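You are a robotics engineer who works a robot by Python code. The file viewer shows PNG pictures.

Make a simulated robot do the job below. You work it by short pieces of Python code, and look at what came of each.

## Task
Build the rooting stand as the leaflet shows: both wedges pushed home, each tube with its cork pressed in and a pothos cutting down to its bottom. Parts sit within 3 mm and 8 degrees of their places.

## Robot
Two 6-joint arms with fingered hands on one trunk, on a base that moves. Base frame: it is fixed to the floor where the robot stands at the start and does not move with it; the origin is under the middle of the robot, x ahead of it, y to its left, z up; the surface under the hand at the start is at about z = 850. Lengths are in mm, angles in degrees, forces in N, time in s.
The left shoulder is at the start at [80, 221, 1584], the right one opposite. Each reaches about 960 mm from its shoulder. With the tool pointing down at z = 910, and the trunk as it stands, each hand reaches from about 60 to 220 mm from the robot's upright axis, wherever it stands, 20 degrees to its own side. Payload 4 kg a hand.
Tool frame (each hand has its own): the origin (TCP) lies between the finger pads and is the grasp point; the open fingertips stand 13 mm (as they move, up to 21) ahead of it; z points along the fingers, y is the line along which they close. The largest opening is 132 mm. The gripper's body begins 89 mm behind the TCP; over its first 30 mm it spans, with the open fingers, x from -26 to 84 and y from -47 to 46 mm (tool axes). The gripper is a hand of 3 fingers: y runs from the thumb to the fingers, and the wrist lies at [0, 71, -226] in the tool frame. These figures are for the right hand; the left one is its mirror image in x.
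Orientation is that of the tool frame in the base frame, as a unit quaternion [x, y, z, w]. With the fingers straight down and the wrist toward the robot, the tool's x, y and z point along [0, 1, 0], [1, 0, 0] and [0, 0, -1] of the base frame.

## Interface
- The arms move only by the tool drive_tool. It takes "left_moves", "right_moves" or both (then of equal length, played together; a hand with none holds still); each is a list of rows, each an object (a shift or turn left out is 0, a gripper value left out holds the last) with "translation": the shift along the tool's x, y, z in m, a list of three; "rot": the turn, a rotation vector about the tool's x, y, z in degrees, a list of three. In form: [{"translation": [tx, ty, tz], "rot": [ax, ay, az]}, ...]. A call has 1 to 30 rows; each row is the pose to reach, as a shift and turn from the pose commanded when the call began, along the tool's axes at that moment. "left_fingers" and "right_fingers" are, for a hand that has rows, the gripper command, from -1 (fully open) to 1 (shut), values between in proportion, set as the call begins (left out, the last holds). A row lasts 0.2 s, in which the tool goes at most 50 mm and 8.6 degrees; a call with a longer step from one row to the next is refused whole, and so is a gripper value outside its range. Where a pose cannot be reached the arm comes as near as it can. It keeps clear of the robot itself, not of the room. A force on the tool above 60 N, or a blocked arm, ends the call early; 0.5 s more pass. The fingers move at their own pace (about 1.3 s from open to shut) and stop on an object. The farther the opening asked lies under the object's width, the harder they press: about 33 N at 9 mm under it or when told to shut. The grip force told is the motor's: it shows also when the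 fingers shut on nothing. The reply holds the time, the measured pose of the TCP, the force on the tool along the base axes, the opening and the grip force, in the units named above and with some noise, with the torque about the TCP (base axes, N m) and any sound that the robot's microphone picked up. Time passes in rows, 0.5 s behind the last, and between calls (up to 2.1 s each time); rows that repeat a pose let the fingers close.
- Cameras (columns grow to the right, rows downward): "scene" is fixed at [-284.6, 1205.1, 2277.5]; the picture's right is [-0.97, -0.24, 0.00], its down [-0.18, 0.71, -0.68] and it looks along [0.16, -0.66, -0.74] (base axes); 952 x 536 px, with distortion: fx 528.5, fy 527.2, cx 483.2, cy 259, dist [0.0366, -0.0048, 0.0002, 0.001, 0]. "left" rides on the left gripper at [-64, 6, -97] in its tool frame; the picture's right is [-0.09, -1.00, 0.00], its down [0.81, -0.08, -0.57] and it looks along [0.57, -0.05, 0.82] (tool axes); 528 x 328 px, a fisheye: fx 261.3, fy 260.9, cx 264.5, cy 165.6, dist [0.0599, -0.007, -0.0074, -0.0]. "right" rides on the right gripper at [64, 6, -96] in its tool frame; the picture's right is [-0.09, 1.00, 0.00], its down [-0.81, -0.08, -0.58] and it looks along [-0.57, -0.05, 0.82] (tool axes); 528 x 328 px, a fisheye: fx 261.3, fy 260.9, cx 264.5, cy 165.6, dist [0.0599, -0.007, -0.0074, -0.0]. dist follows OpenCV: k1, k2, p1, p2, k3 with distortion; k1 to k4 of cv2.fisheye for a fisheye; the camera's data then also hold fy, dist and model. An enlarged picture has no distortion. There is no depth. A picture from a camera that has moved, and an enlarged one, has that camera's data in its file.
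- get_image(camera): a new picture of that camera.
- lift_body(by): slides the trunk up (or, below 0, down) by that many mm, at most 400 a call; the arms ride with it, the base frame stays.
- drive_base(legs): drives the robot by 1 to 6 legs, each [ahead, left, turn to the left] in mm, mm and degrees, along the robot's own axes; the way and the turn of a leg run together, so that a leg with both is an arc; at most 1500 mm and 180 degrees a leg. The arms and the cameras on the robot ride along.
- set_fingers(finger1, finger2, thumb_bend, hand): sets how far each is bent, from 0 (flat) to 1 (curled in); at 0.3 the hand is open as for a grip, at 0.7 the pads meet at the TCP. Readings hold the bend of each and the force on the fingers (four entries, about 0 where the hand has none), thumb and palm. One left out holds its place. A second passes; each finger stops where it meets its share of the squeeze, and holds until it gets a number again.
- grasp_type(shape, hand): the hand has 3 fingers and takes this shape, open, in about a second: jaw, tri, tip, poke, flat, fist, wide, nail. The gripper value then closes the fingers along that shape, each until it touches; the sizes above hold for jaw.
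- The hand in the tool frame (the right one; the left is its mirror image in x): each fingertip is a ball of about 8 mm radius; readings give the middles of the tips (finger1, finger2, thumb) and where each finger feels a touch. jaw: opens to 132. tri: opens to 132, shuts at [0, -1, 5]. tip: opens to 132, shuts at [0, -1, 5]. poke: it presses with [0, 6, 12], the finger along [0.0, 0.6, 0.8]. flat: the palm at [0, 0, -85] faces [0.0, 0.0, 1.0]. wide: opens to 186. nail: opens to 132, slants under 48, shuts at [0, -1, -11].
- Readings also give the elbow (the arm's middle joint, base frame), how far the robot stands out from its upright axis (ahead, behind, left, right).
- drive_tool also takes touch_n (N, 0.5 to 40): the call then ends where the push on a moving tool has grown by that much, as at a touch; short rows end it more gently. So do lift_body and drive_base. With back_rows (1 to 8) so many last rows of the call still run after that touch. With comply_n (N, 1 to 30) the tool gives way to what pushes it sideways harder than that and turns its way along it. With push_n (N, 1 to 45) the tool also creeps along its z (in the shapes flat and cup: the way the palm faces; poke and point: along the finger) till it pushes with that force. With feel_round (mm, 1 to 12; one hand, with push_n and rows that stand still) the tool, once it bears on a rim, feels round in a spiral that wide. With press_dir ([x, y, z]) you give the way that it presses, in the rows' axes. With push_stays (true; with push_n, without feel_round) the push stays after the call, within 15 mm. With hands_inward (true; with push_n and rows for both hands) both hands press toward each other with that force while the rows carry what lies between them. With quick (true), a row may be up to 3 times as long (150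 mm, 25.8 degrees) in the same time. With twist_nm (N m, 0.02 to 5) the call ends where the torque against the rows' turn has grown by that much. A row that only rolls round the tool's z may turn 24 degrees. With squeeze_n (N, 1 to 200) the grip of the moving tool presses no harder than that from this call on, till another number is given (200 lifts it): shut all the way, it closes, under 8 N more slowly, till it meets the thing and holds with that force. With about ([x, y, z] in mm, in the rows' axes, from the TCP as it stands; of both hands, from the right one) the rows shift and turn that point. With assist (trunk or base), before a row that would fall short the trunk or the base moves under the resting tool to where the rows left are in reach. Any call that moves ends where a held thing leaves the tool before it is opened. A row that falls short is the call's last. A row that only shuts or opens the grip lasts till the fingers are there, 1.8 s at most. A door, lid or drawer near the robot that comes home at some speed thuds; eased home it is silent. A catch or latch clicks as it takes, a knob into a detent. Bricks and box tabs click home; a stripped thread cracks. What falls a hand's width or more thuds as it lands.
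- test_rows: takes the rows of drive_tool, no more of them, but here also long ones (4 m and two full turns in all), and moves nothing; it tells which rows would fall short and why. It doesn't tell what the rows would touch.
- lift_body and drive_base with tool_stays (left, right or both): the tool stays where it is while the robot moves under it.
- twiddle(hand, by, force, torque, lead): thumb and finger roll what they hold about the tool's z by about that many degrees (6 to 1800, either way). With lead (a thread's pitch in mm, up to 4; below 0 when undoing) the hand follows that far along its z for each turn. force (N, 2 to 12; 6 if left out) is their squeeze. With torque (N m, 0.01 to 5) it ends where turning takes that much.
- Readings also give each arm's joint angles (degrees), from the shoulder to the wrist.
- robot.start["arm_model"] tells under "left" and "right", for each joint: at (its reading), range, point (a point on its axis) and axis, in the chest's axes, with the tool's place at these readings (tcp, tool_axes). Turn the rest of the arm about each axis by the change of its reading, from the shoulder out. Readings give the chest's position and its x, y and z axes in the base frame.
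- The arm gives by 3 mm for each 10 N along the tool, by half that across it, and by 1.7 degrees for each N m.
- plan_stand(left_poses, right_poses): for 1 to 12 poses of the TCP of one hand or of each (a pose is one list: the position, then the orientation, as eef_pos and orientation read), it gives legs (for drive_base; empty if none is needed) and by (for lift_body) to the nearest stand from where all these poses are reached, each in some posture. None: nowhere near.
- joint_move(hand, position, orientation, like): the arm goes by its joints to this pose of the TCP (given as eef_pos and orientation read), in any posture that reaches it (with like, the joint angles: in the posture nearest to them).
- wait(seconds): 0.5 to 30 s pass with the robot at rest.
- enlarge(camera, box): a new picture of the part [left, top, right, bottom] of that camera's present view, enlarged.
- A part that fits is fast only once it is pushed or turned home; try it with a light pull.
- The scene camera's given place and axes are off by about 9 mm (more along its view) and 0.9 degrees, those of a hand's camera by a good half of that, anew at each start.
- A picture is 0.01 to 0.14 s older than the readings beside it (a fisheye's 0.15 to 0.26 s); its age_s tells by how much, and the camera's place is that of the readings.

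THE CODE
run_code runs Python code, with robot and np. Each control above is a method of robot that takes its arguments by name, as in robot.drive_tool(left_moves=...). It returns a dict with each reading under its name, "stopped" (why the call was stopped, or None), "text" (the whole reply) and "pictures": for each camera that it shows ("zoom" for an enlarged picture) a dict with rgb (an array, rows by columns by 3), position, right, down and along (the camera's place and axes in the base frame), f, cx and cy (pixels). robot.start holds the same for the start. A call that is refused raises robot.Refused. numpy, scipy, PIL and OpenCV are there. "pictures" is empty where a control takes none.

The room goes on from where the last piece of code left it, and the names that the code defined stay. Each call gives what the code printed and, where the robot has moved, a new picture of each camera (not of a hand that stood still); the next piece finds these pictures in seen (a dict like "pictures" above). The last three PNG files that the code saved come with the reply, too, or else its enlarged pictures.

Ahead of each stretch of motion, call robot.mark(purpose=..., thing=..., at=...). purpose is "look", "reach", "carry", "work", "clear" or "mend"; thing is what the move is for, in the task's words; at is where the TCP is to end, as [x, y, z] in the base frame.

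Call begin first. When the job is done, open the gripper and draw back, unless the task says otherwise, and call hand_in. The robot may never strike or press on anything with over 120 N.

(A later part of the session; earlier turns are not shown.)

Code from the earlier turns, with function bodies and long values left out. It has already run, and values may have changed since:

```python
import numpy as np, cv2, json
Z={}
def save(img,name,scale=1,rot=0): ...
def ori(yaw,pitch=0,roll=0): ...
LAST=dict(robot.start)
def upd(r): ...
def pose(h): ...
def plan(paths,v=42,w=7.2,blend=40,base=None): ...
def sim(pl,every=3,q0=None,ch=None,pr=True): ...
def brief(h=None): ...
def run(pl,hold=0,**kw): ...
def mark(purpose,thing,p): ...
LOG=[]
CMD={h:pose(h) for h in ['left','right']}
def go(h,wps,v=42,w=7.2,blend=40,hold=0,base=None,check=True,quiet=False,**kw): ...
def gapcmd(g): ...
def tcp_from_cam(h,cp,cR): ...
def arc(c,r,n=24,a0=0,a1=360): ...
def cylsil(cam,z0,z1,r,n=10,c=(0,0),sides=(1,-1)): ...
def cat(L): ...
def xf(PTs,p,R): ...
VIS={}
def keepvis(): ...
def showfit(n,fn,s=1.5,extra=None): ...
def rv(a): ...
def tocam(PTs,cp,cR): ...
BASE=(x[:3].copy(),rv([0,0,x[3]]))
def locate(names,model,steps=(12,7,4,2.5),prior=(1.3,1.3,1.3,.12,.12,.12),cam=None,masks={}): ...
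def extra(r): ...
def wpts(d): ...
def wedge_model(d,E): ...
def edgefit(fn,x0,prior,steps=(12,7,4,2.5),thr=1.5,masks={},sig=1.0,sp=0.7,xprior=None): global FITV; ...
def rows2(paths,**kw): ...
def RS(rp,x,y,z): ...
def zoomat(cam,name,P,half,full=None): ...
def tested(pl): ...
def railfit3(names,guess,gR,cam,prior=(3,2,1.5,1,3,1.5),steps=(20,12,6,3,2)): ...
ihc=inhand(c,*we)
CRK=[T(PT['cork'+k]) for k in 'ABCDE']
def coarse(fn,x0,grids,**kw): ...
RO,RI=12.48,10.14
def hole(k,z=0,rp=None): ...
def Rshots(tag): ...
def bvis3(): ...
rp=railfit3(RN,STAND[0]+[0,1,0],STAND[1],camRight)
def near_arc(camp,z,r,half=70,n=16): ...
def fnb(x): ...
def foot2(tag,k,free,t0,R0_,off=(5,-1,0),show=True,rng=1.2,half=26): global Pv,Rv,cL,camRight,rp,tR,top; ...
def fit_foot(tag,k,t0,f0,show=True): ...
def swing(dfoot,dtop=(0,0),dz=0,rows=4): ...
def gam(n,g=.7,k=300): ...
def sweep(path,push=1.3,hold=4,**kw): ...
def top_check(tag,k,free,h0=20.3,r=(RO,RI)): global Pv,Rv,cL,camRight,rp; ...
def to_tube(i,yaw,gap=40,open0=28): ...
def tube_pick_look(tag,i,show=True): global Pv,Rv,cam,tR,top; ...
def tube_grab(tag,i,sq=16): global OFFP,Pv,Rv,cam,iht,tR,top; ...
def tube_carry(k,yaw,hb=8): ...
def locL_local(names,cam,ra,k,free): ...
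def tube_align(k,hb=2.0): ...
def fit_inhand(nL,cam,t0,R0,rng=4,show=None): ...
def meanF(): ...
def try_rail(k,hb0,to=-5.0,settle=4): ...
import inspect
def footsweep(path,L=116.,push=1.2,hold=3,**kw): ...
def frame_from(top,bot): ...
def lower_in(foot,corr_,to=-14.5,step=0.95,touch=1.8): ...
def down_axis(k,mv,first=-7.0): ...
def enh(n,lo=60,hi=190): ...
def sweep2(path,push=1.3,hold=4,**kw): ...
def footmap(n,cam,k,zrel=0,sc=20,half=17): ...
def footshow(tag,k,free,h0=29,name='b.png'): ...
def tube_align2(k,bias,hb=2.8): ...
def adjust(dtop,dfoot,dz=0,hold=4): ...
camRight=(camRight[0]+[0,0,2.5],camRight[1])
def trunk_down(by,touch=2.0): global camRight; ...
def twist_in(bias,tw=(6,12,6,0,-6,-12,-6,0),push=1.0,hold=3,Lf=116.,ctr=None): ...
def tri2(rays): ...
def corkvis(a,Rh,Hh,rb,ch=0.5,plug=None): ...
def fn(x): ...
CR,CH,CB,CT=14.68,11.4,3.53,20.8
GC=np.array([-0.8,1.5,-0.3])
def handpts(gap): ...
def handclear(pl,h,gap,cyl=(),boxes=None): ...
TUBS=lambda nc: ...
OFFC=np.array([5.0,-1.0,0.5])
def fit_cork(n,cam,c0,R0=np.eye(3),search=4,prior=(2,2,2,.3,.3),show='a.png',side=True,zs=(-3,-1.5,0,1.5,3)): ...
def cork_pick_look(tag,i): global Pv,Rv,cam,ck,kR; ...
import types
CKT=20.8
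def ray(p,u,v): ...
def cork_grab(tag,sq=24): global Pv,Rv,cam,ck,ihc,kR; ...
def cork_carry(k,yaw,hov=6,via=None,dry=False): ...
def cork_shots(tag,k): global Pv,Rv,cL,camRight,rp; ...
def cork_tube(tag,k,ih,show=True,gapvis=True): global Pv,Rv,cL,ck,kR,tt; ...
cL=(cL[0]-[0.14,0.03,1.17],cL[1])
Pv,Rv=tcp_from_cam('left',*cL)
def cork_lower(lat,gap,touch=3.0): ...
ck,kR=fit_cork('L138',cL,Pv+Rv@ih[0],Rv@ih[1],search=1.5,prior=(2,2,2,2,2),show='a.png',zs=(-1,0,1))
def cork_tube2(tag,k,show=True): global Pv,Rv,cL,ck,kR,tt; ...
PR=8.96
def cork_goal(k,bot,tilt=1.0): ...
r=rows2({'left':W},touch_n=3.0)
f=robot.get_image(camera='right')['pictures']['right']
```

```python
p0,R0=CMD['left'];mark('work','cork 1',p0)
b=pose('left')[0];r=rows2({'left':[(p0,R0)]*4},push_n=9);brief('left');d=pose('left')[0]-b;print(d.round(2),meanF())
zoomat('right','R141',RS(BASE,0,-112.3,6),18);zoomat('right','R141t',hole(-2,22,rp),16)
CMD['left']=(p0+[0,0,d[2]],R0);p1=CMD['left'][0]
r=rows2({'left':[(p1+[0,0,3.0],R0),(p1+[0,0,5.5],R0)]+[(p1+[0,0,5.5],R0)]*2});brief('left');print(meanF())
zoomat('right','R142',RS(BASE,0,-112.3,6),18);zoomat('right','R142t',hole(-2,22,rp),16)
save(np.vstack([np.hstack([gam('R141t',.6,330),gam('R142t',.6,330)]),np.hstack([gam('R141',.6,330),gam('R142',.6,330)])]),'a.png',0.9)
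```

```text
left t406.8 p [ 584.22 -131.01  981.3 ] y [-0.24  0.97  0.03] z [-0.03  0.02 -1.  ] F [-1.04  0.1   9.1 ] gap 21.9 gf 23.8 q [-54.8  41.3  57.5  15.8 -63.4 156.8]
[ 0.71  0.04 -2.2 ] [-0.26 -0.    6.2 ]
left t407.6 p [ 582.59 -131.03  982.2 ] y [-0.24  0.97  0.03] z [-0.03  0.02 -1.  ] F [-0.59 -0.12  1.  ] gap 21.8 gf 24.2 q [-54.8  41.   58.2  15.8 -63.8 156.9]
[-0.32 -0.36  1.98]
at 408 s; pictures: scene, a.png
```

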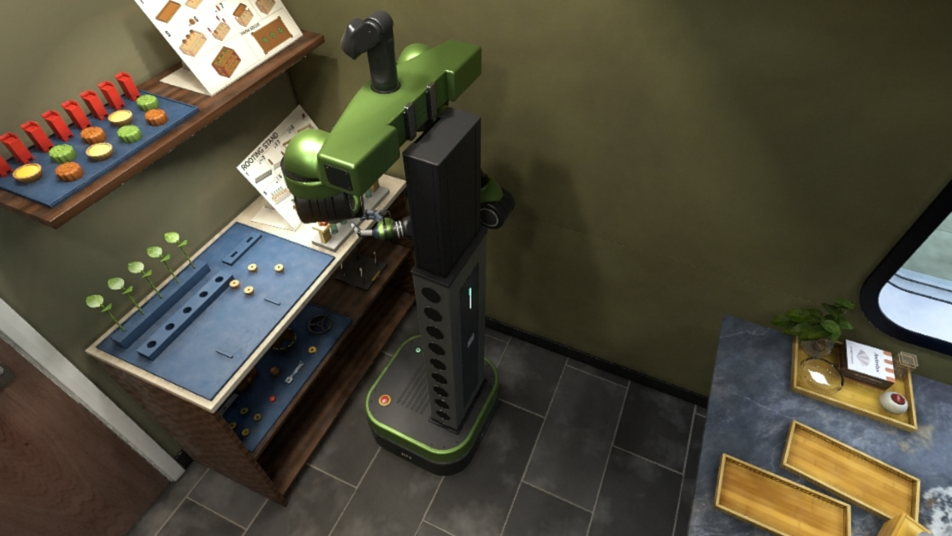

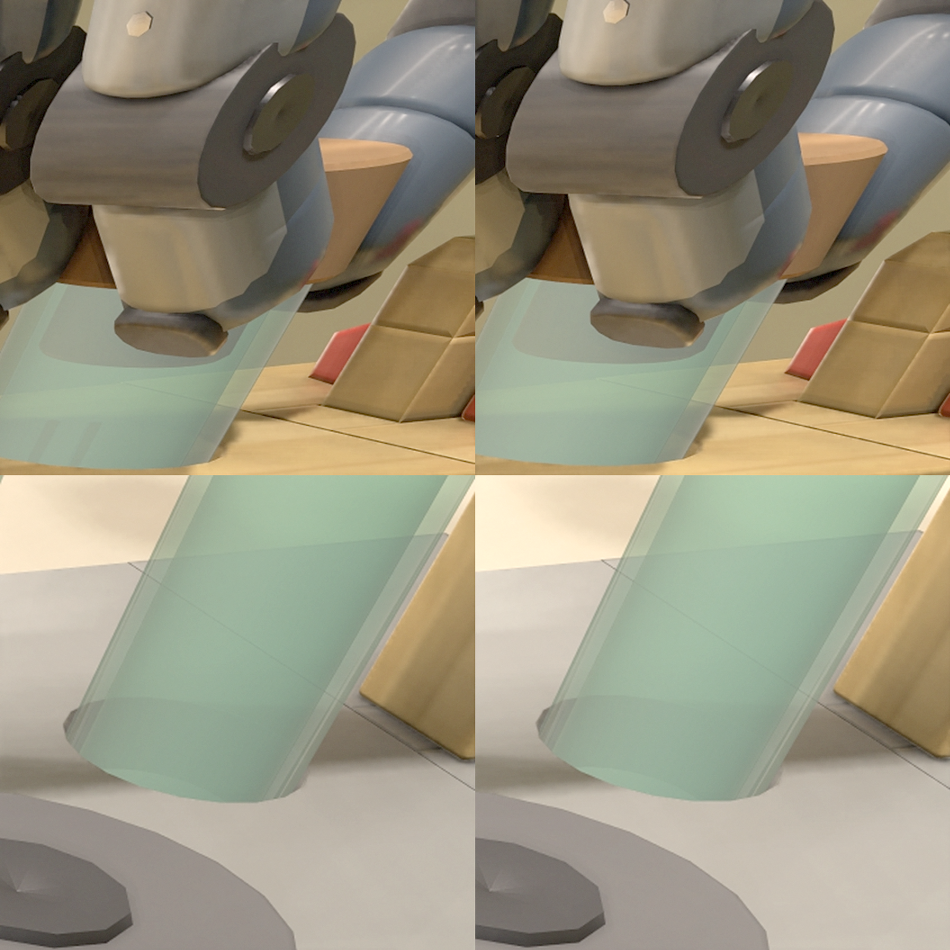

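```python
p1=CMD['left'][0].copy();p1[2]=pose('left')[0][2]-3.4;CMD['left']=(p1,R0)
r=rows2({'left':[(p1+[0,0,2.0],R0),(p1+[0,0,3.5],R0)]+[(p1+[0,0,3.5],R0)]*2});brief('left');print(meanF())
zoomat('right','R143',RS(BASE,0,-112.3,6),18);zoomat('right','R143t',hole(-2,22,rp),16)
save(np.vstack([np.hstack([gam('R142t',.6,330),gam('R143t',.6,330)]),np.hstack([gam('R142',.6,330),gam('R143',.6,330)])]),'a.png',0.9)
```

```text
left t408.5 p [ 583.24 -131.21  984.6 ] y [-0.24  0.97  0.03] z [-0.03  0.02 -1.  ] F [ 0.33  0.88 -1.1 ] gap 21.8 gf 24.4 q [-54.8  41.1  58.7  15.7 -64.3 157.1]
[ 0.07  0.06 -0.33]
at 409 s; pictures: scene, left, a.png
```

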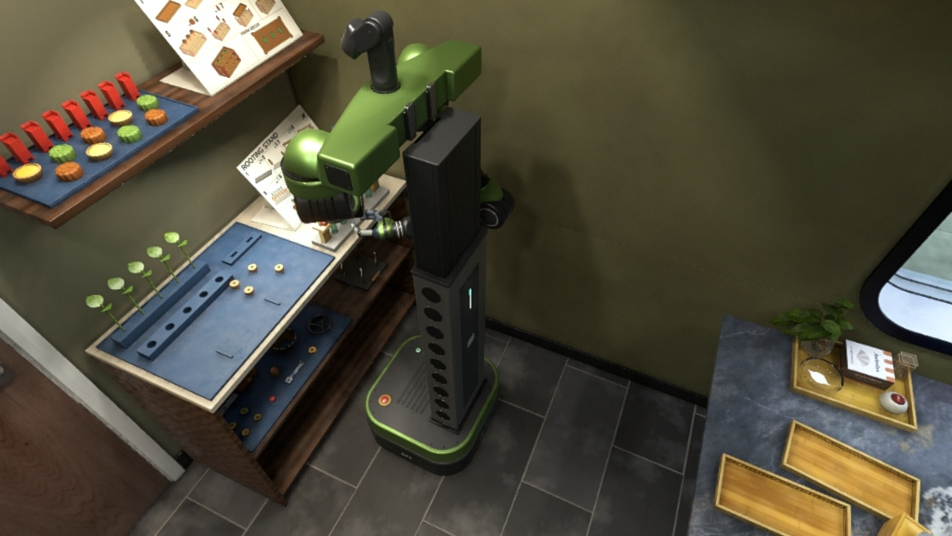

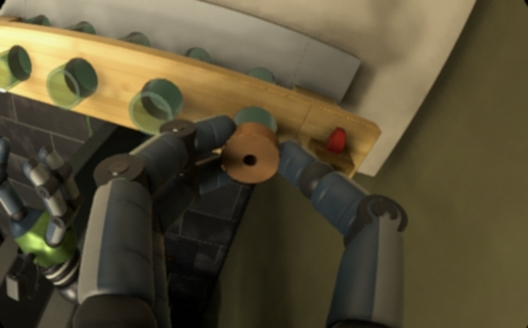

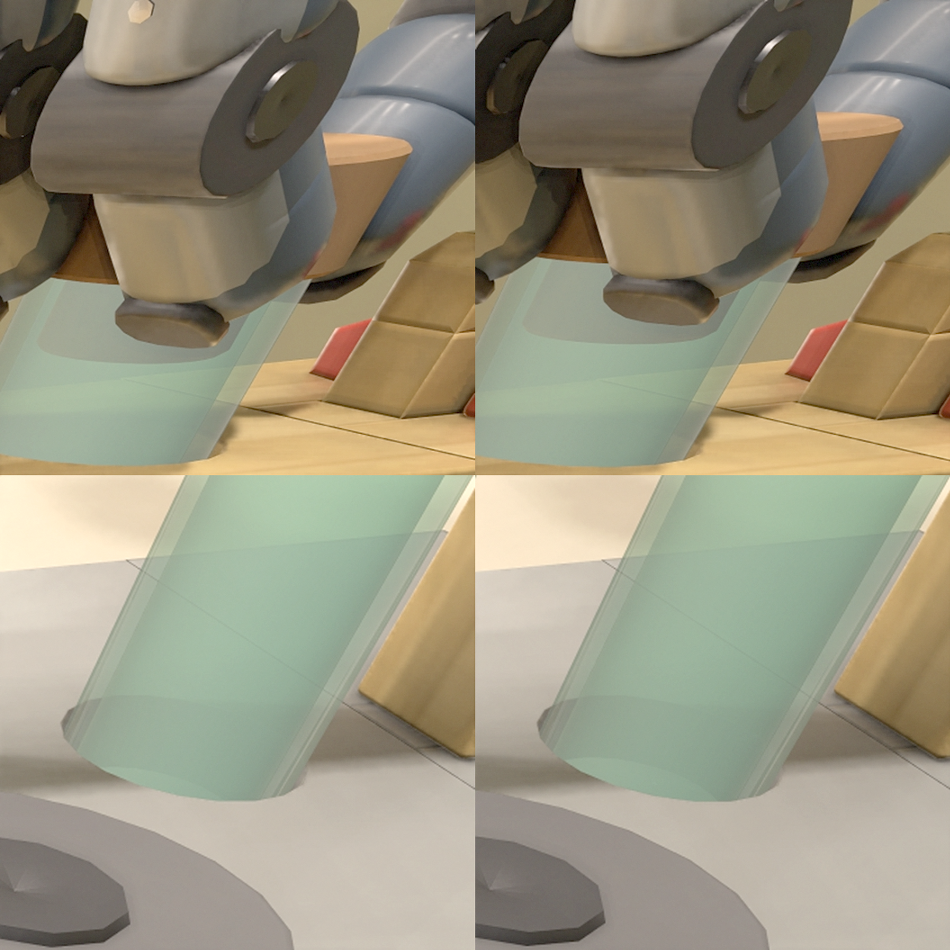

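```python
fs=[(f.__code__.co_filename,n) for n,f in globals().items() if isinstance(f,types.FunctionType) and f.__code__.co_filename.startswith('code')]
fs.sort(key=lambda a:int(''.join(c for c in a[0] if c.isdigit()) or 0));print([(a[4:],b) for a,b in fs])
import linecache
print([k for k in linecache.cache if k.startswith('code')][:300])
```

```text
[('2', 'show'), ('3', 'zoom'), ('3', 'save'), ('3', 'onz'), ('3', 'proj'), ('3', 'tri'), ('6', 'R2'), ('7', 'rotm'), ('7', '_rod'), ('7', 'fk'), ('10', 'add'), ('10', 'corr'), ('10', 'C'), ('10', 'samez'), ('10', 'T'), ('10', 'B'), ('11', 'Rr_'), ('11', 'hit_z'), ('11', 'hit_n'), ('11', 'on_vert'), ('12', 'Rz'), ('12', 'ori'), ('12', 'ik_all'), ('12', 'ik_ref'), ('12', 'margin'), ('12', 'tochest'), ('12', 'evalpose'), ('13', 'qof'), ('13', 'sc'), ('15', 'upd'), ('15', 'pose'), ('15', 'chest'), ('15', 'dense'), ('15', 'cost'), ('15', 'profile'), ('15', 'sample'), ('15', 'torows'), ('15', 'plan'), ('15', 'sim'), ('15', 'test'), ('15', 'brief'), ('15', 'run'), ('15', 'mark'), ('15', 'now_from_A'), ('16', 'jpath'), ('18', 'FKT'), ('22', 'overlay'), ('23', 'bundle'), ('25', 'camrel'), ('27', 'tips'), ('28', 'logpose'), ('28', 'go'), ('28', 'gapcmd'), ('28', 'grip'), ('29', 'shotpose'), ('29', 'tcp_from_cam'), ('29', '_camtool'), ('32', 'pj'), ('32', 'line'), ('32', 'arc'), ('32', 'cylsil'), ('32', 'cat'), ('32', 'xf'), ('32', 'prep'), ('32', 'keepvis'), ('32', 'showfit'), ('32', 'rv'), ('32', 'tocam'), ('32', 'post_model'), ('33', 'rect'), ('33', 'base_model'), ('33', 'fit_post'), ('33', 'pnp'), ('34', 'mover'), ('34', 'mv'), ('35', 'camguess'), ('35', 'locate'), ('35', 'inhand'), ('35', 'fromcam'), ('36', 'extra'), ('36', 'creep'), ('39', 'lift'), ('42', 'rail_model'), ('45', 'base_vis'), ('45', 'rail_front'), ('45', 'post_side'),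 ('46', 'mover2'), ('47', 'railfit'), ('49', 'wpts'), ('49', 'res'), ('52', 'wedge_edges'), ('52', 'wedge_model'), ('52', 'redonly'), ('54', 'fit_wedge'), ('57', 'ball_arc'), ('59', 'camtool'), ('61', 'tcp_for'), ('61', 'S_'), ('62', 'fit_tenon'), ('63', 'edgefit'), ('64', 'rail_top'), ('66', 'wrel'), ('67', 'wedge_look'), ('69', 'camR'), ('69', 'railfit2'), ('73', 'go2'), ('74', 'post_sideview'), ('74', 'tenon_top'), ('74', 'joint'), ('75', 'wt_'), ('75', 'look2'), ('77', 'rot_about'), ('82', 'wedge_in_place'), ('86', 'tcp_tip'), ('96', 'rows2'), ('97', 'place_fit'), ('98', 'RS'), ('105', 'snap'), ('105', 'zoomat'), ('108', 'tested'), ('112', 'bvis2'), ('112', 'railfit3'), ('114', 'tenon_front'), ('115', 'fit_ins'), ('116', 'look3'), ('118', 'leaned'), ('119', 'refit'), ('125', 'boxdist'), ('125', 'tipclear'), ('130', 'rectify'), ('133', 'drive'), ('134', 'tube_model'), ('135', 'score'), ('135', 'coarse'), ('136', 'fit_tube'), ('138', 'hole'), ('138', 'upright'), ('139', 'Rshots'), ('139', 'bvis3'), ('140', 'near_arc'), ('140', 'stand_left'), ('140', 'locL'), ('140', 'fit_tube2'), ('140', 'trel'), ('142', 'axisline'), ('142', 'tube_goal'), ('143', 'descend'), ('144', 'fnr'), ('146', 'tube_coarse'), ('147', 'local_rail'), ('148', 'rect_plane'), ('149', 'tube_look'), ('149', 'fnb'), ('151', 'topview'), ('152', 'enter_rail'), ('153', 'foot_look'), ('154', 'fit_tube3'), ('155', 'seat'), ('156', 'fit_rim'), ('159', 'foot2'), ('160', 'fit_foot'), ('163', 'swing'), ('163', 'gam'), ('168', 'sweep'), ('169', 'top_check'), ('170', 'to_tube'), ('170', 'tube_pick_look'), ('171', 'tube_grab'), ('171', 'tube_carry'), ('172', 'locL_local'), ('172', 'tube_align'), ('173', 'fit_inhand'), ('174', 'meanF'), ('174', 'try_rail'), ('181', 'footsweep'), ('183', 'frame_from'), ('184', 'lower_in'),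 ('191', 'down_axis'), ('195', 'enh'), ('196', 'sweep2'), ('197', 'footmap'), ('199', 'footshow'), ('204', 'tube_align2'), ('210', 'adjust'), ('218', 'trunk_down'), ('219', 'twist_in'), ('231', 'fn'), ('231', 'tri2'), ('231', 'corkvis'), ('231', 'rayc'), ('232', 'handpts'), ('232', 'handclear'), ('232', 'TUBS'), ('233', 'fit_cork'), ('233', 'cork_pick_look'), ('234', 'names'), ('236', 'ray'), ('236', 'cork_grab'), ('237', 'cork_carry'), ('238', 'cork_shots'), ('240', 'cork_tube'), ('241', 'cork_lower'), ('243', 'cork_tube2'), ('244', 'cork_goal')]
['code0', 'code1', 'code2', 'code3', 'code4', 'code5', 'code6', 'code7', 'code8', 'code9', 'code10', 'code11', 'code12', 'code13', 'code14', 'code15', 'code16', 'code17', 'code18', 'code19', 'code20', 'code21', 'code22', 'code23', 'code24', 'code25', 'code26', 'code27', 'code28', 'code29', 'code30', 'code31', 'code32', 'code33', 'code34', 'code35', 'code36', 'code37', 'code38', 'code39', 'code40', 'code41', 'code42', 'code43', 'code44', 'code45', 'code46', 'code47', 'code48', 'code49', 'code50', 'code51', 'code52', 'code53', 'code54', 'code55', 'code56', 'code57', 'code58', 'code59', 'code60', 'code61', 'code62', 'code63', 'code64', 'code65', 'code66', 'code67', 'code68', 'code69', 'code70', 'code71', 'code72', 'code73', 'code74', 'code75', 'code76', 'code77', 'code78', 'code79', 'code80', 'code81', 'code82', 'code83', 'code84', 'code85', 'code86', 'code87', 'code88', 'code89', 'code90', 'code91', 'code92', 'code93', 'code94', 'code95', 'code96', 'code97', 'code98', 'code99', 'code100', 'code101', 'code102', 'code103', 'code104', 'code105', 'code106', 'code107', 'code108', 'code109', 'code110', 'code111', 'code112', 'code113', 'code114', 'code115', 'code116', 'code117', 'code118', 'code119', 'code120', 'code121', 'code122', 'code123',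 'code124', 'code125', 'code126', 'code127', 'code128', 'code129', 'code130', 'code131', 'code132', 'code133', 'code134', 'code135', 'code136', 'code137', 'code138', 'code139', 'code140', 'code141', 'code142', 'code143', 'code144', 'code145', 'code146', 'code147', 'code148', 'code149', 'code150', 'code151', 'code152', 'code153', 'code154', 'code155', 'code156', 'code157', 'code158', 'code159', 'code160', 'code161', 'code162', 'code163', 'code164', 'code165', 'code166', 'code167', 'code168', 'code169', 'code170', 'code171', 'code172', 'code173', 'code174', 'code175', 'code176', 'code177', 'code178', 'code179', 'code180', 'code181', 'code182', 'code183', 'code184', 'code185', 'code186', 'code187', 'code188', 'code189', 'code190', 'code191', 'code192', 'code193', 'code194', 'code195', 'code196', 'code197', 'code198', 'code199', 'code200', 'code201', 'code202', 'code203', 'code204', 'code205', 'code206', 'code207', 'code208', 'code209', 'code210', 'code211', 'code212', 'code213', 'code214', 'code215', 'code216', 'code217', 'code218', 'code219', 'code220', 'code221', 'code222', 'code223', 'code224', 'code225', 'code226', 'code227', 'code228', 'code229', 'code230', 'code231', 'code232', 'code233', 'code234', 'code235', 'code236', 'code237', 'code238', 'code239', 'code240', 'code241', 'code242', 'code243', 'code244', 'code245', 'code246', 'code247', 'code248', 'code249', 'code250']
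at 409 s; pictures: none, as the robot has not moved
```

```python
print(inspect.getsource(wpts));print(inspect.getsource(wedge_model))
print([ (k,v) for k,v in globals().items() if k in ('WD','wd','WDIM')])
save(Z['lf_above'],'a.png',1.5);save(Z['L_wedge2'],'b.png',1.2);save(Z['L_wedge'],'c.png',1.2)
```

```text
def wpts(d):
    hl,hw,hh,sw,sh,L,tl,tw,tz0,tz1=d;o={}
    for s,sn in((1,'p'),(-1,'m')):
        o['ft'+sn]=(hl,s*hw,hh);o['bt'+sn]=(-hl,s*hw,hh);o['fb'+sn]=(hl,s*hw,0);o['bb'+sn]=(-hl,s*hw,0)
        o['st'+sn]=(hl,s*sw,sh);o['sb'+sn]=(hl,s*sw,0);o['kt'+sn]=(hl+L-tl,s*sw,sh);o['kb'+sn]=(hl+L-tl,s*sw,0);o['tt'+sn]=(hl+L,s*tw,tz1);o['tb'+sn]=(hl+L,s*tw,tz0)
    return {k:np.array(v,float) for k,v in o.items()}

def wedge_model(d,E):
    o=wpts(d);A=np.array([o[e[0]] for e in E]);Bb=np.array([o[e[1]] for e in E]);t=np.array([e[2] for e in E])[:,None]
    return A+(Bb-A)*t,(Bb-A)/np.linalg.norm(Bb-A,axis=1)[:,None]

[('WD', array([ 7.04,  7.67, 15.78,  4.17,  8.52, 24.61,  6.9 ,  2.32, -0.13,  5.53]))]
at 409 s; pictures: a.png, b.png, c.png
```

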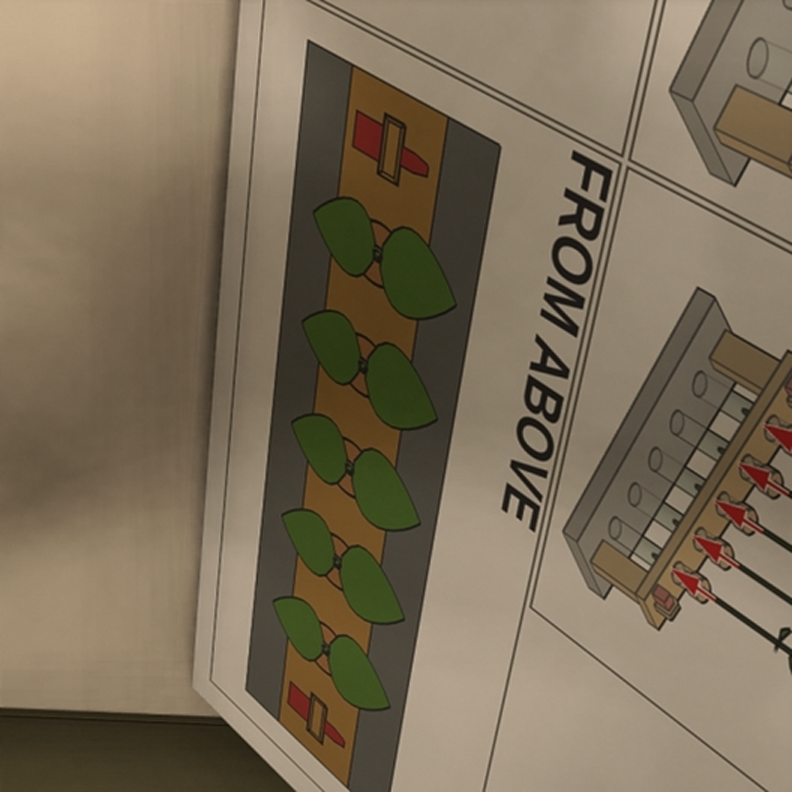

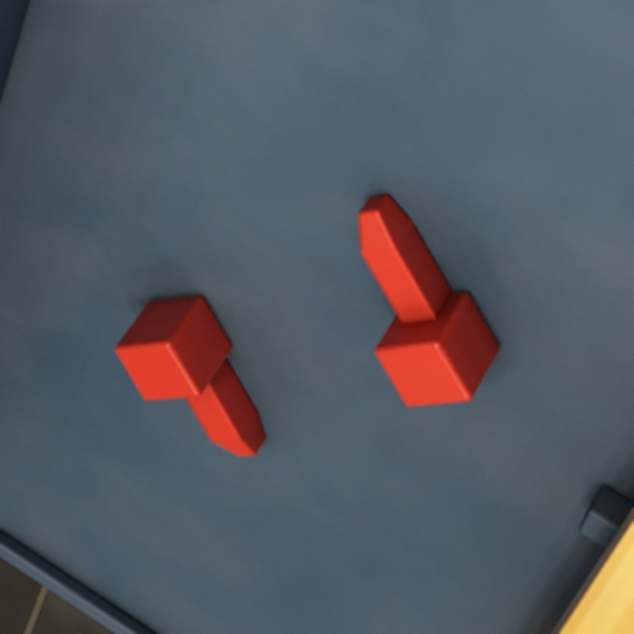

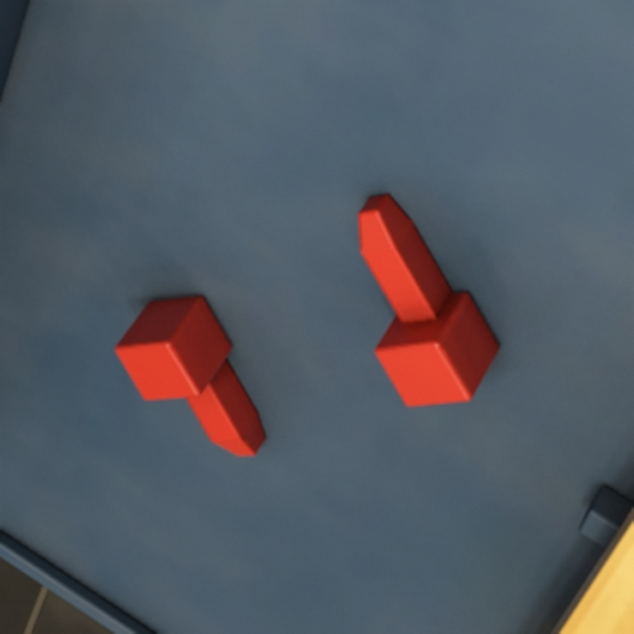

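```python
def to_cork(i,yaw,k,down=0.0,gap=44,dry=False,mid=None):
    p0,R0=CMD['left'];R1=ori(yaw);g=CRK[i]-R1@GC+OFFC+[0,0,3.5];pa=p0+[0,0,16-down]
    um=max(g[1]-70,235);m=np.array([p0[0]+(g[0]-p0[0])*(um-p0[1])/(g[1]-p0[1]),um,1004.])
    WL=[(p0+[0,0,32-down],R0,12),(m if mid is None else mid,R1,60),(g+[0,-4,30],R1,14),(g,R1)]
    pl=plan({'left':WL},base={'left':(pa,R0)})
    if not tested(plan({'left':WL},base=CMD)): sim(pl,3);raise RuntimeError
    cyl=TUBS(k+1)+[(CRK[j],CR) for j in LEFTC if j!=i];print('hand',handclear(pl,'left',gap,cyl))
    if dry: print(np.round(pl['left'][2]));sim(pl,3);return
    if down: rows2({'left':[(p0+[0,0,-down*.7],R0),(p0+[0,0,-down],R0)]})
    mark('clear','cork',pa);p1=CMD['left'][0]
    r=rows2({'left':[(p1,R0),(p1+[0,0,4],R0),(pa,R0)]},left_fingers=gapcmd(31))
    mark('reach','cork',CRK[i]);r=go('left',WL,hold=3,fingers=gapcmd(gap),quiet=True);brief('left');return r
LEFTC=[0,1,2,3];GC=np.array([-0.3,2.2,-0.3]);OFFC=np.array([2.5,-1.0,0.0])
print(CMD['left'][0],pose('left')[0])
to_cork(1,112,-2,down=2.4,dry=True)
```

```text
[ 585.65 -129.94  982.3 ] [ 583.24 -131.21  984.6 ]
hand [19 13 24 25 23 22 22 28 39 57 75 89 68 58 54]
[[ 586. -127. 1011.]
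 [ 590.  -93. 1011.]
 [ 596.  -52. 1010.]
 [ 601.  -12. 1009.]
 [ 606.   29. 1009.]
 [ 612.   69. 1008.]
 [ 617.  110. 1007.]
 [ 622.  150. 1006.]
 [ 627.  191. 1005.]
 [ 633.  231. 1001.]
 [ 637.  267.  982.]
 [ 641.  294.  951.]
 [ 644.  317.  918.]
 [ 645.  325.  891.]
 [ 645.  326.  880.]]
l 0 [ 586 -127 1011] q [-54  42  61  16 -68 157] m14 e0.0 dq4 el [ 376  212 1198] wr [ 577  -64 1239]
l 3 [ 601  -12 1009] q [-46  28  85  18 -79 155] m17 e0.0 dq7 el [ 357  288 1138] wr [ 587   52 1237]
l 6 [ 617  110 1007] q [-34  17 101  23 -86 148] m23 e0.0 dq4 el [ 333  354 1105] wr [ 597  175 1234]
l 9 [ 633  231 1001] q [-20  10 109  29 -91 139] m24 e0.0 dq5 el [ 310  402 1090] wr [ 607  297 1227]
l 12 [644 317 918] q [ -8   5 101  34 -85 123] m29 e0.0 dq5 el [ 282  427 1082] wr [ 618  382 1144]
l 14 [645 326 880] q [ -6   4  96  35 -81 119] m34 e0.0 dq1 el [ 277  429 1081] wr [ 618  392 1106]
left rows 15 min margin 14.7 max step 8.6
at 409 s; pictures: scene
```

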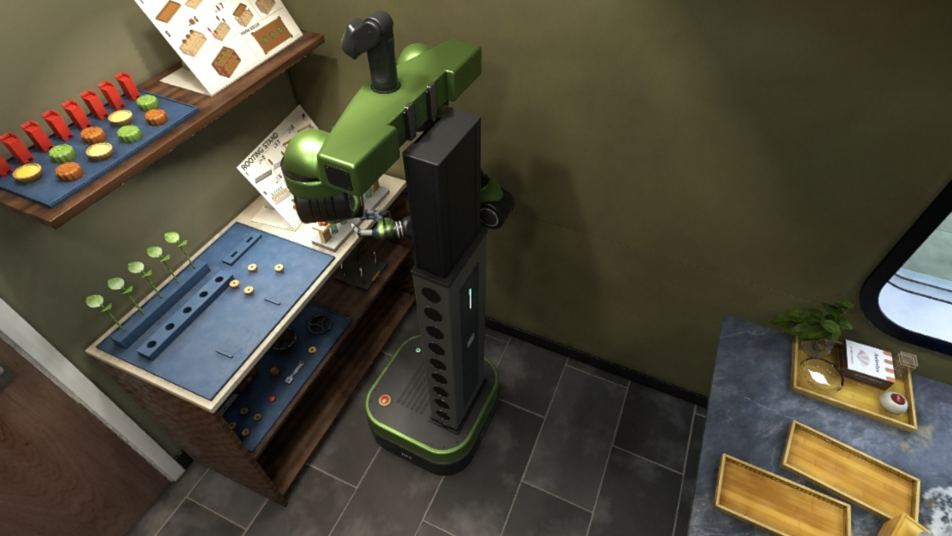

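```python
src=inspect.getsource(to_cork).replace('gapcmd(31)','gapcmd(29.5)');exec(src)
r=to_cork(1,112,-2,down=2.4);cork_pick_look('144',1);zoomat('right','R144',hole(-2,20,rp),20);save(gam('R144',.6,330),'b.png',1.2)
```

```text
hand [19 13 24 25 23 22 22 28 39 57 75 89 68 58 54]
left t415.6 p [640.67 324.64 878.7 ] y [-0.38  0.93 -0.01] z [ 0.   -0.01 -1.  ] F [-0.43 -0.39 -0.7 ] gap 45.3 gf 0.1 q [ -6.9   2.9  97.9  35.  -80.2 119.4]
cork [636.63 327.6  874.69] [0. 0. 1.] [0.06 0.03 0.11 0.17 0.14] n=80/80 in=80 med=0.16
in tool [-0.51  1.68  1.75] CMD-Pv [8.2 0.6 3.8] true-CMD [-2.9  1.4 -1.4]
at 416 s; pictures: scene, left, a.png, b.png
```

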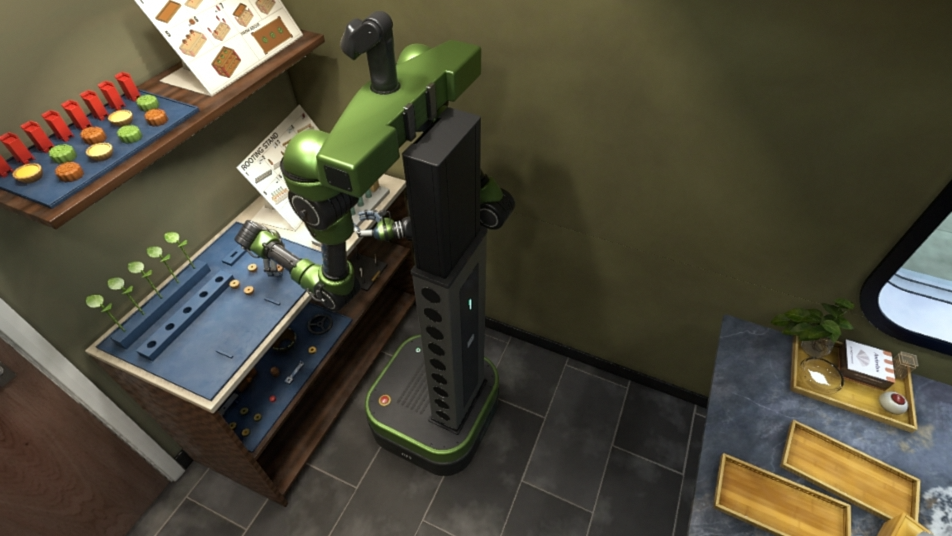

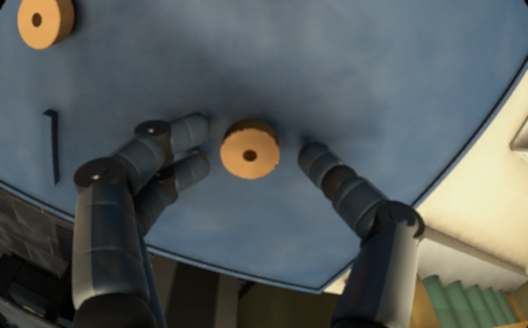

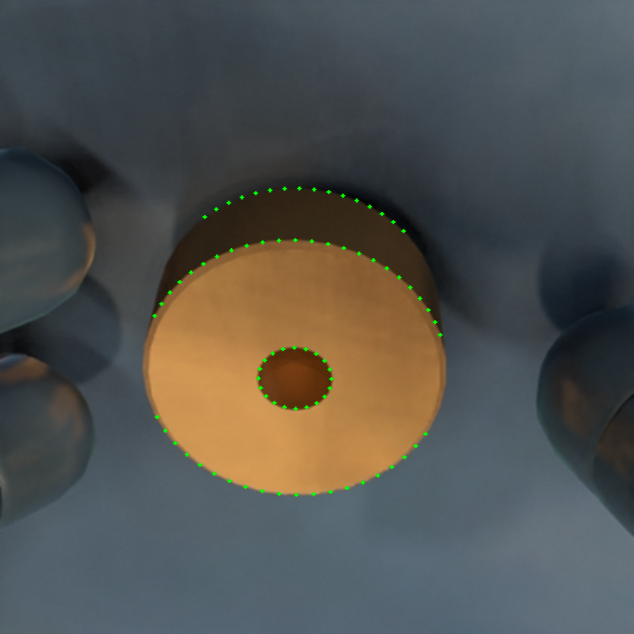

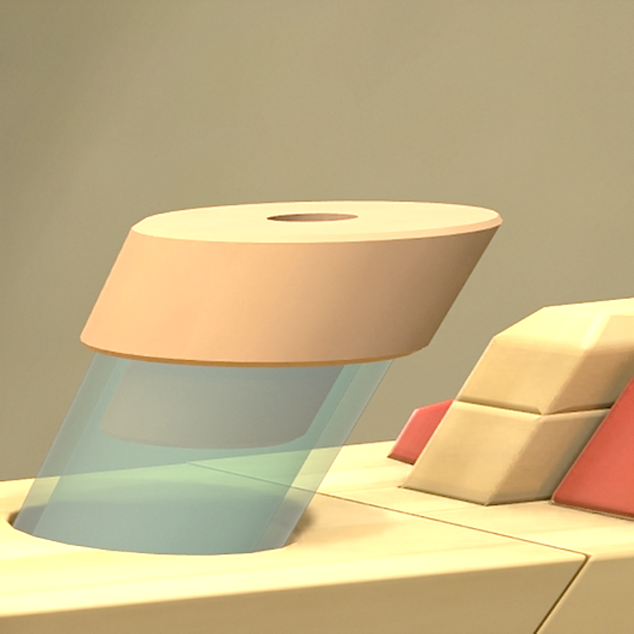

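```python
RN=Rshots('144');camRight=locate(RN,bvis3(),prior=(1,1,1,.15,.15,.15),steps=(12,6,4,2.5),cam=camRight);rp=railfit3(RN,*rp,camRight,steps=(16,10,6,3,2));VIS.clear()
c0=hole(-2,31.3,rp)
def fn(x):
    c=c0+x[:3];a=camRight[0]-c;az=np.degrees(np.arctan2(a[1],a[0]))
    m=[arc((0,0,0),CB,20),arc((0,0,-.5),CR,24,az-75,az+75),cylsil(a,-10,-1.5,CR,8),arc((0,0,-CH-x[3]),CR,20,az-65,az+65),near_arc(a,-CKT-x[4],PR-0.5,60,14),cylsil(a,-28,-14,RO,8)]
    return {'R144':tocam(xf(cat(m),c,np.eye(3)),*camRight)}
x,sd,info=edgefit(fn,np.zeros(5),[1,1,1,1,2],steps=(20,12,6,3,2),thr=0.5);keepvis();showfit('R144','b.png',1.2);VIS.clear();print((c0+x[:3]-hole(-2,0,rp)).round(2),x.round(2),info)
ok=cork_grab('145');print(ok)
```

```text
cam [ 0.07  0.82  0.26 -0.01 -0.    0.02] [0.25 0.38 0.39 0.05 0.07 0.07] n=139/312 in=128 med=0.16
rail [583.43 -16.7  950.81] [0.18 0.13 0.26] n=244/580 in=235 med=0.27
[ 0.52 -0.7  31.1 ] [ 0.45 -0.6  -0.2  -0.01  0.31] n=110/110 in=100 med=0.12
left t418.4 p [641.46 324.8  878.  ] y [-0.38  0.93 -0.01] z [ 0.   -0.01 -1.  ] F [ 0.1  -0.49 -0.4 ] gap 20.8 gf 18.7 q [ -7.    2.9  97.6  35.  -79.9 119.3]
[[-12.1, 19.6, 5.2], [11.9, 11.1, 3.6], [-0.1, -14.8, 1.9]] [11.5, 5.4, 0.0, 0.1, 14.7, 0.0]
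cork [637.87 328.93 875.3 ] [0.01 0.09 1.  ] [0.06 0.03 0.12 0.24 0.16] n=76/80 in=74 med=0.21
in tool [-1.84  2.79 -1.19] [-0.05  0.07 -1.  ]
True
at 418 s; pictures: scene, left, b.png, a.png
```

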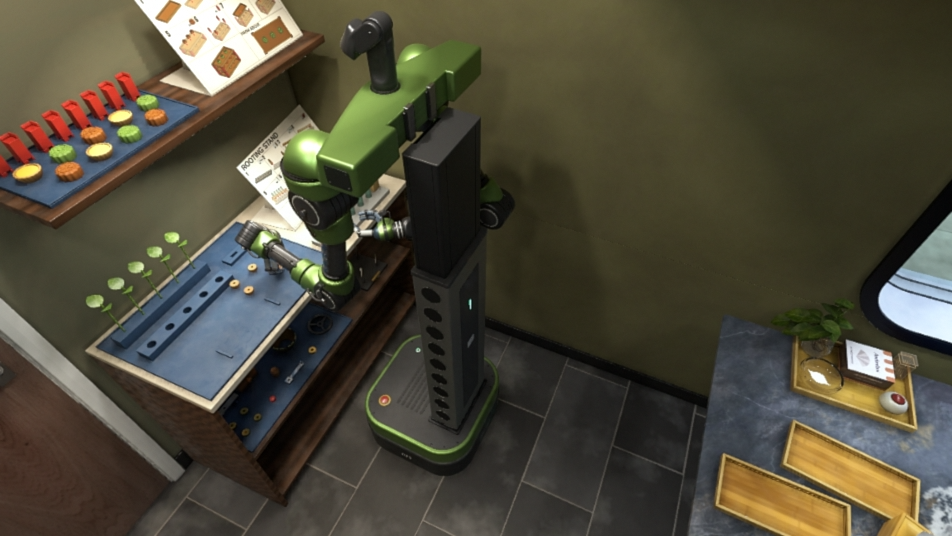

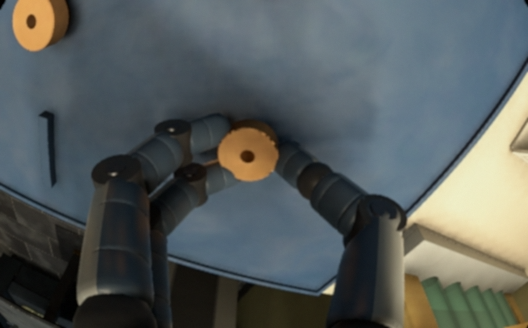

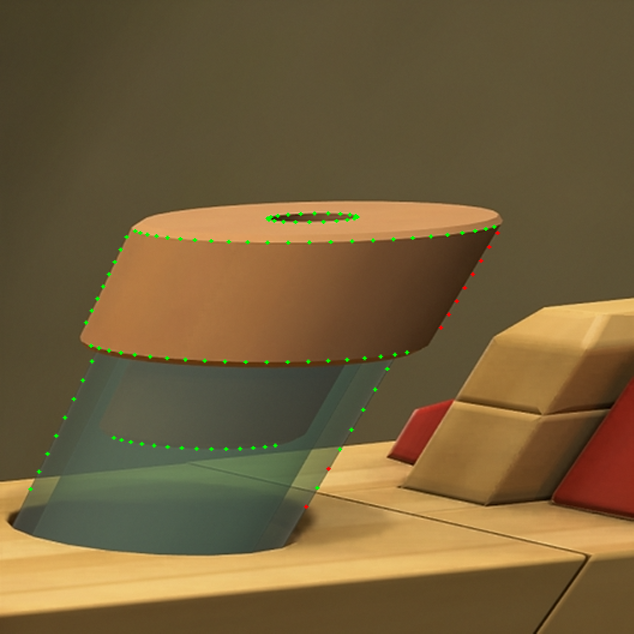

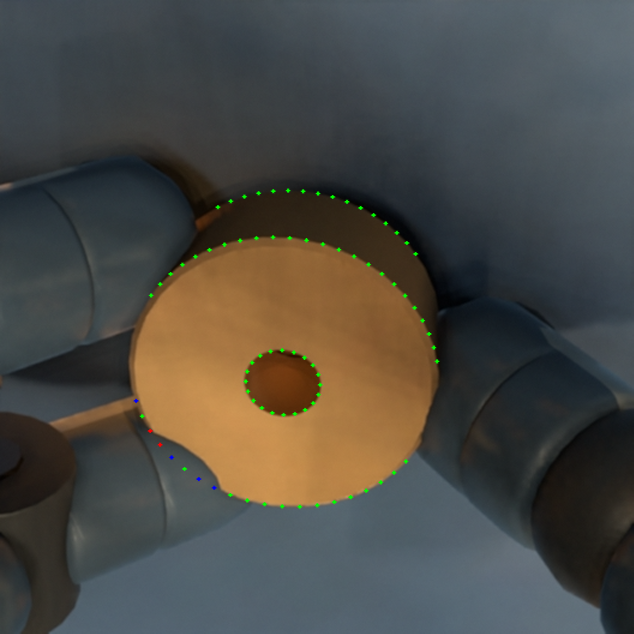

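```python
CKT=21.1;LEFTC=[0,2,3]
p0,R0=CMD['left']
via=[(p0+[0,0,40],R0,25),(np.array([628,250,1022.]),R0,60)]
ihc=(ihc[0],rv([0,0,0])@ihc[1]);w=np.cross(ihc[1][:,2],[0,0,-1.]);ihc=(ihc[0],rv(np.degrees(w)*0.35)@ihc[1]);print(ihc[1][:,2])
r=cork_carry(-1,104,hov=5,via=via);print(LAST['left_fingertips'],LAST['left_finger forces']);cork_shots('146',-1);ih=cork_tube('146',-1,ihc);print(ih[0],ih[1][:,2])
```

```text
[-0.03  0.05 -1.  ]
hand [110 107  97  85  68  47  39  35  33  33  34  31  18  11]
plug bottom over rail [-77 -44 -11  21  42  50  50  50  49  49  49  47  32  24] u [326 319 295 270 236 197 156 116  75  35  -6 -46 -69 -76]
left t423.0 p [583.55 -79.12 997.7 ] y [-0.25  0.97  0.04] z [ 0.02  0.04 -1.  ] F [-0.12  0.59 -0.5 ] gap 19.2 gf 23.9 q [-53.2  32.8  75.2  12.9 -72.2 156.8]
[[-12.1, 19.6, 5.2], [11.8, 8.5, 2.8], [-0.1, -14.8, 1.9]] [18.4, 6.0, 0.0, 0.1, 19.6, 0.1]
cam [ 0.27 -0.84 -0.2   0.02  0.02 -0.03] [0.24 0.39 0.39 0.05 0.07 0.07] n=133/312 in=126 med=0.14
rail [583.53 -16.6  950.77] [0.15 0.17 0.21] n=241/580 in=228 med=0.26
camL [ 4.08 -4.69 -1.75] [ 0.42  0.01 -0.01] [0.13 0.56 0.14] n=244/738 in=215 med=0.27
Pv-CMD [-1.1 -3.6 -0.8]
cork [585.36 -75.9  995.76] [0.01 0.02 1.  ] [0.06 0.02 0.13 0.27 0.16] n=75/80 in=70 med=0.21
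left only [ 0.5  -0.86 -0.01 -0.3   1.21  0.    0.    0.  ] n=54/56 in=54 med=0.15 plug-tube [ 0.1  -1.37  4.25]
fit [ 0.32 -0.73 -0.63 -0.51  1.31 -0.71  0.73 -0.73] [0.04 0.03 0.02 0.07 0.03 0.2  0.05 0.21] n=135/152 in=122 med=0.24
plug bottom - tube top [ 0.06 -1.41  4.16] axis [0.01 0.02 1.  ] tube rel hole [ 0.38 -0.78 19.17]
[-2.6   3.28 -1.42] [-0.04  0.06 -1.  ]
at 423 s; pictures: scene, left, a.png, b.png
```

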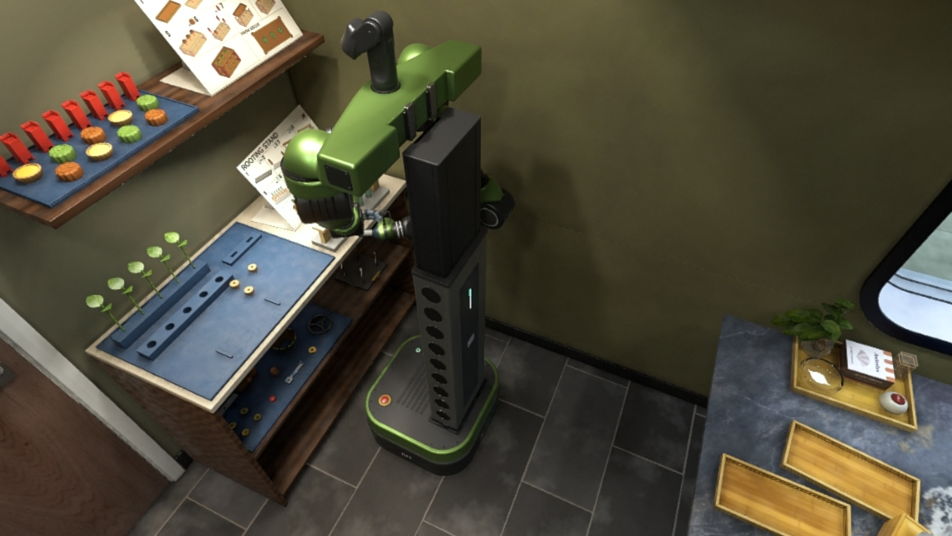

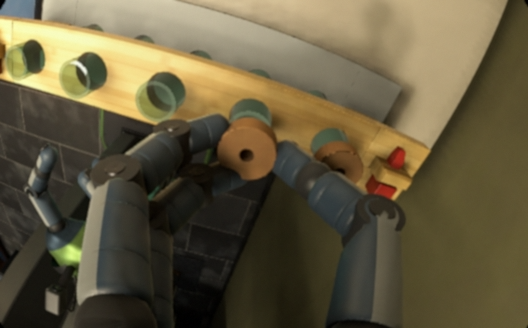

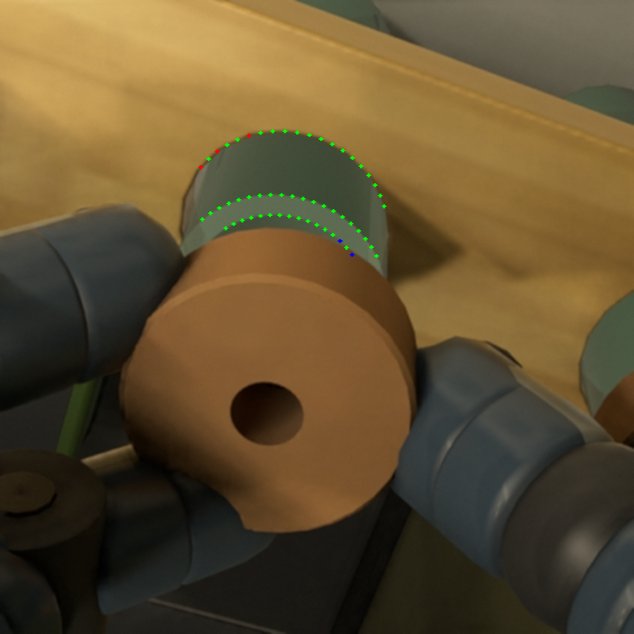

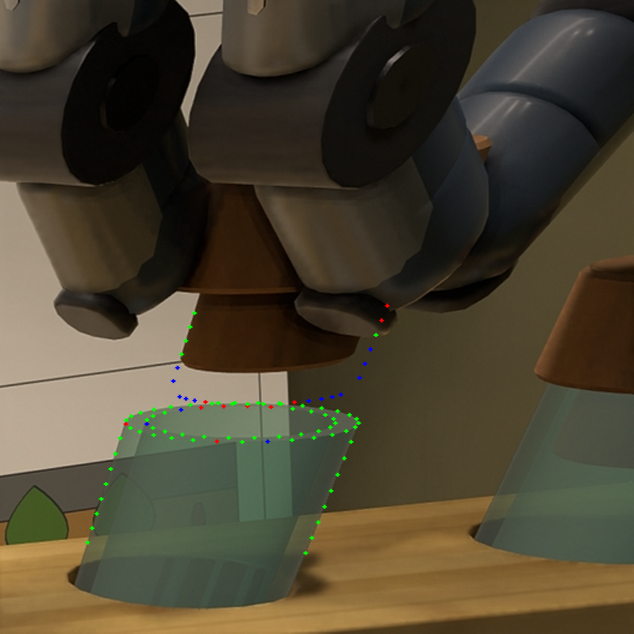

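```python
def cork_tube(tag,k,ih,show=True):
    global ck,kR,tt,cL,Pv,Rv
    nL,nR='L'+tag,'R'+tag
    ck,kR=fit_cork(nL,cL,Pv+Rv@ih[0],Rv@ih[1],search=1.5,prior=(2,2,2,2,2),show=None,zs=(-1,0,1))
    t0=hole(k,19.3,rp)
    def fn(x,left=True,right=True,tube=True):
        t=t0+x[:3];cp=cL[0]+x[3:6];a=cp-t;az=np.degrees(np.arctan2(a[1],a[0]));b=camRight[0]-t;c=ck+x[3:6];bb=kR.T@(camRight[0]-c);D={}
        if left:
            mL=cat([xf(cat([arc((0,0,0),RO,20,az-50,az+50),arc((0,0,0),RI,16,az-35,az+35)]),t,np.eye(3)),xf(arc((0,0,0),13.2,20,az-65,az+65),hole(k,0,rp),np.eye(3))])
            D[nL]=tocam(mL,cp,cL[1])
        if right:
            mR=[xf(cat([arc((0,0,0),RO,30),arc((0,0,0),RI,24),cylsil(b,-15,-2,RO,8)]),t,np.eye(3))] if tube else []
            mR.append(xf(cat([near_arc(bb,-CKT,PR-0.5,70,18),cylsil(bb,-CKT+1.0,-CH-2.5,PR,8)]),c+[0,0,x[6]],kR))
            D[nR]=tocam(cat(mR),*camRight)
        return D
    g=np.arange(-1.5,1.6,.5);x0,s=coarse(lambda x:fn(x,right=False),np.zeros(7),{0:g,1:g,4:g})
    x,sd,info=edgefit(lambda x:fn(x,right=False),x0,[1.5,1.5,.1,1,1,.1,.1],steps=(7,4,2.5),thr=0.7)
    zc=pose('left')[0][2]-1.6-Pv[2]
    x[5]=zc;x[3]+=0.3*zc
    x,s=coarse(lambda x:fn(x,left=False,tube=False),x,{5:np.arange(-2,2.1,.25),4:np.arange(-1.5,1.6,.25)})
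    x,sd,info=edgefit(fn,x,[1,1,.5,1,1,1,.3],steps=(9,6,4,2.5),thr=0.7);keepvis()
    if show: showfit(nL,'a.png',1.2);showfit(nR,'b.png',1.2)
    VIS.clear();tt=t0+x[:3];cL=(cL[0]+x[3:6],cL[1]);ck=ck+x[3:6];Pv,Rv=tcp_from_cam('left',*cL)
    pb=ck-kR[:,2]*CKT;print('fit',x.round(2),sd.round(2),info);print('plug bottom - tube top',(pb-tt).round(2),'axis',kR[:,2].round(3),'tube rel hole',(tt-hole(k,0,rp)).round(2),'Pv-CMD',(Pv-CMD['left'][0]).round(1))
    return (Rv.T@(ck-Pv),Rv.T@kR)
ih=cork_tube('146',-1,ih)
```

```text
cork [584.85 -74.59 995.07] [0.01 0.02 1.  ] [0.06 0.02 0.13 0.28 0.16] n=76/80 in=70 med=0.22
fit [ 0.21 -0.63 -0.11  0.99  0.3   2.81 -0.42] [0.04 0.03 0.02 0.05 0.03 0.14 0.14] n=153/160 in=142 med=0.22
plug bottom - tube top [ 1.18 -1.21  6.97] axis [0.01 0.02 1.  ] tube rel hole [ 0.27 -0.68 19.19] Pv-CMD [-0.6 -2.   1.3]
at 423 s; pictures: a.png, b.png
```

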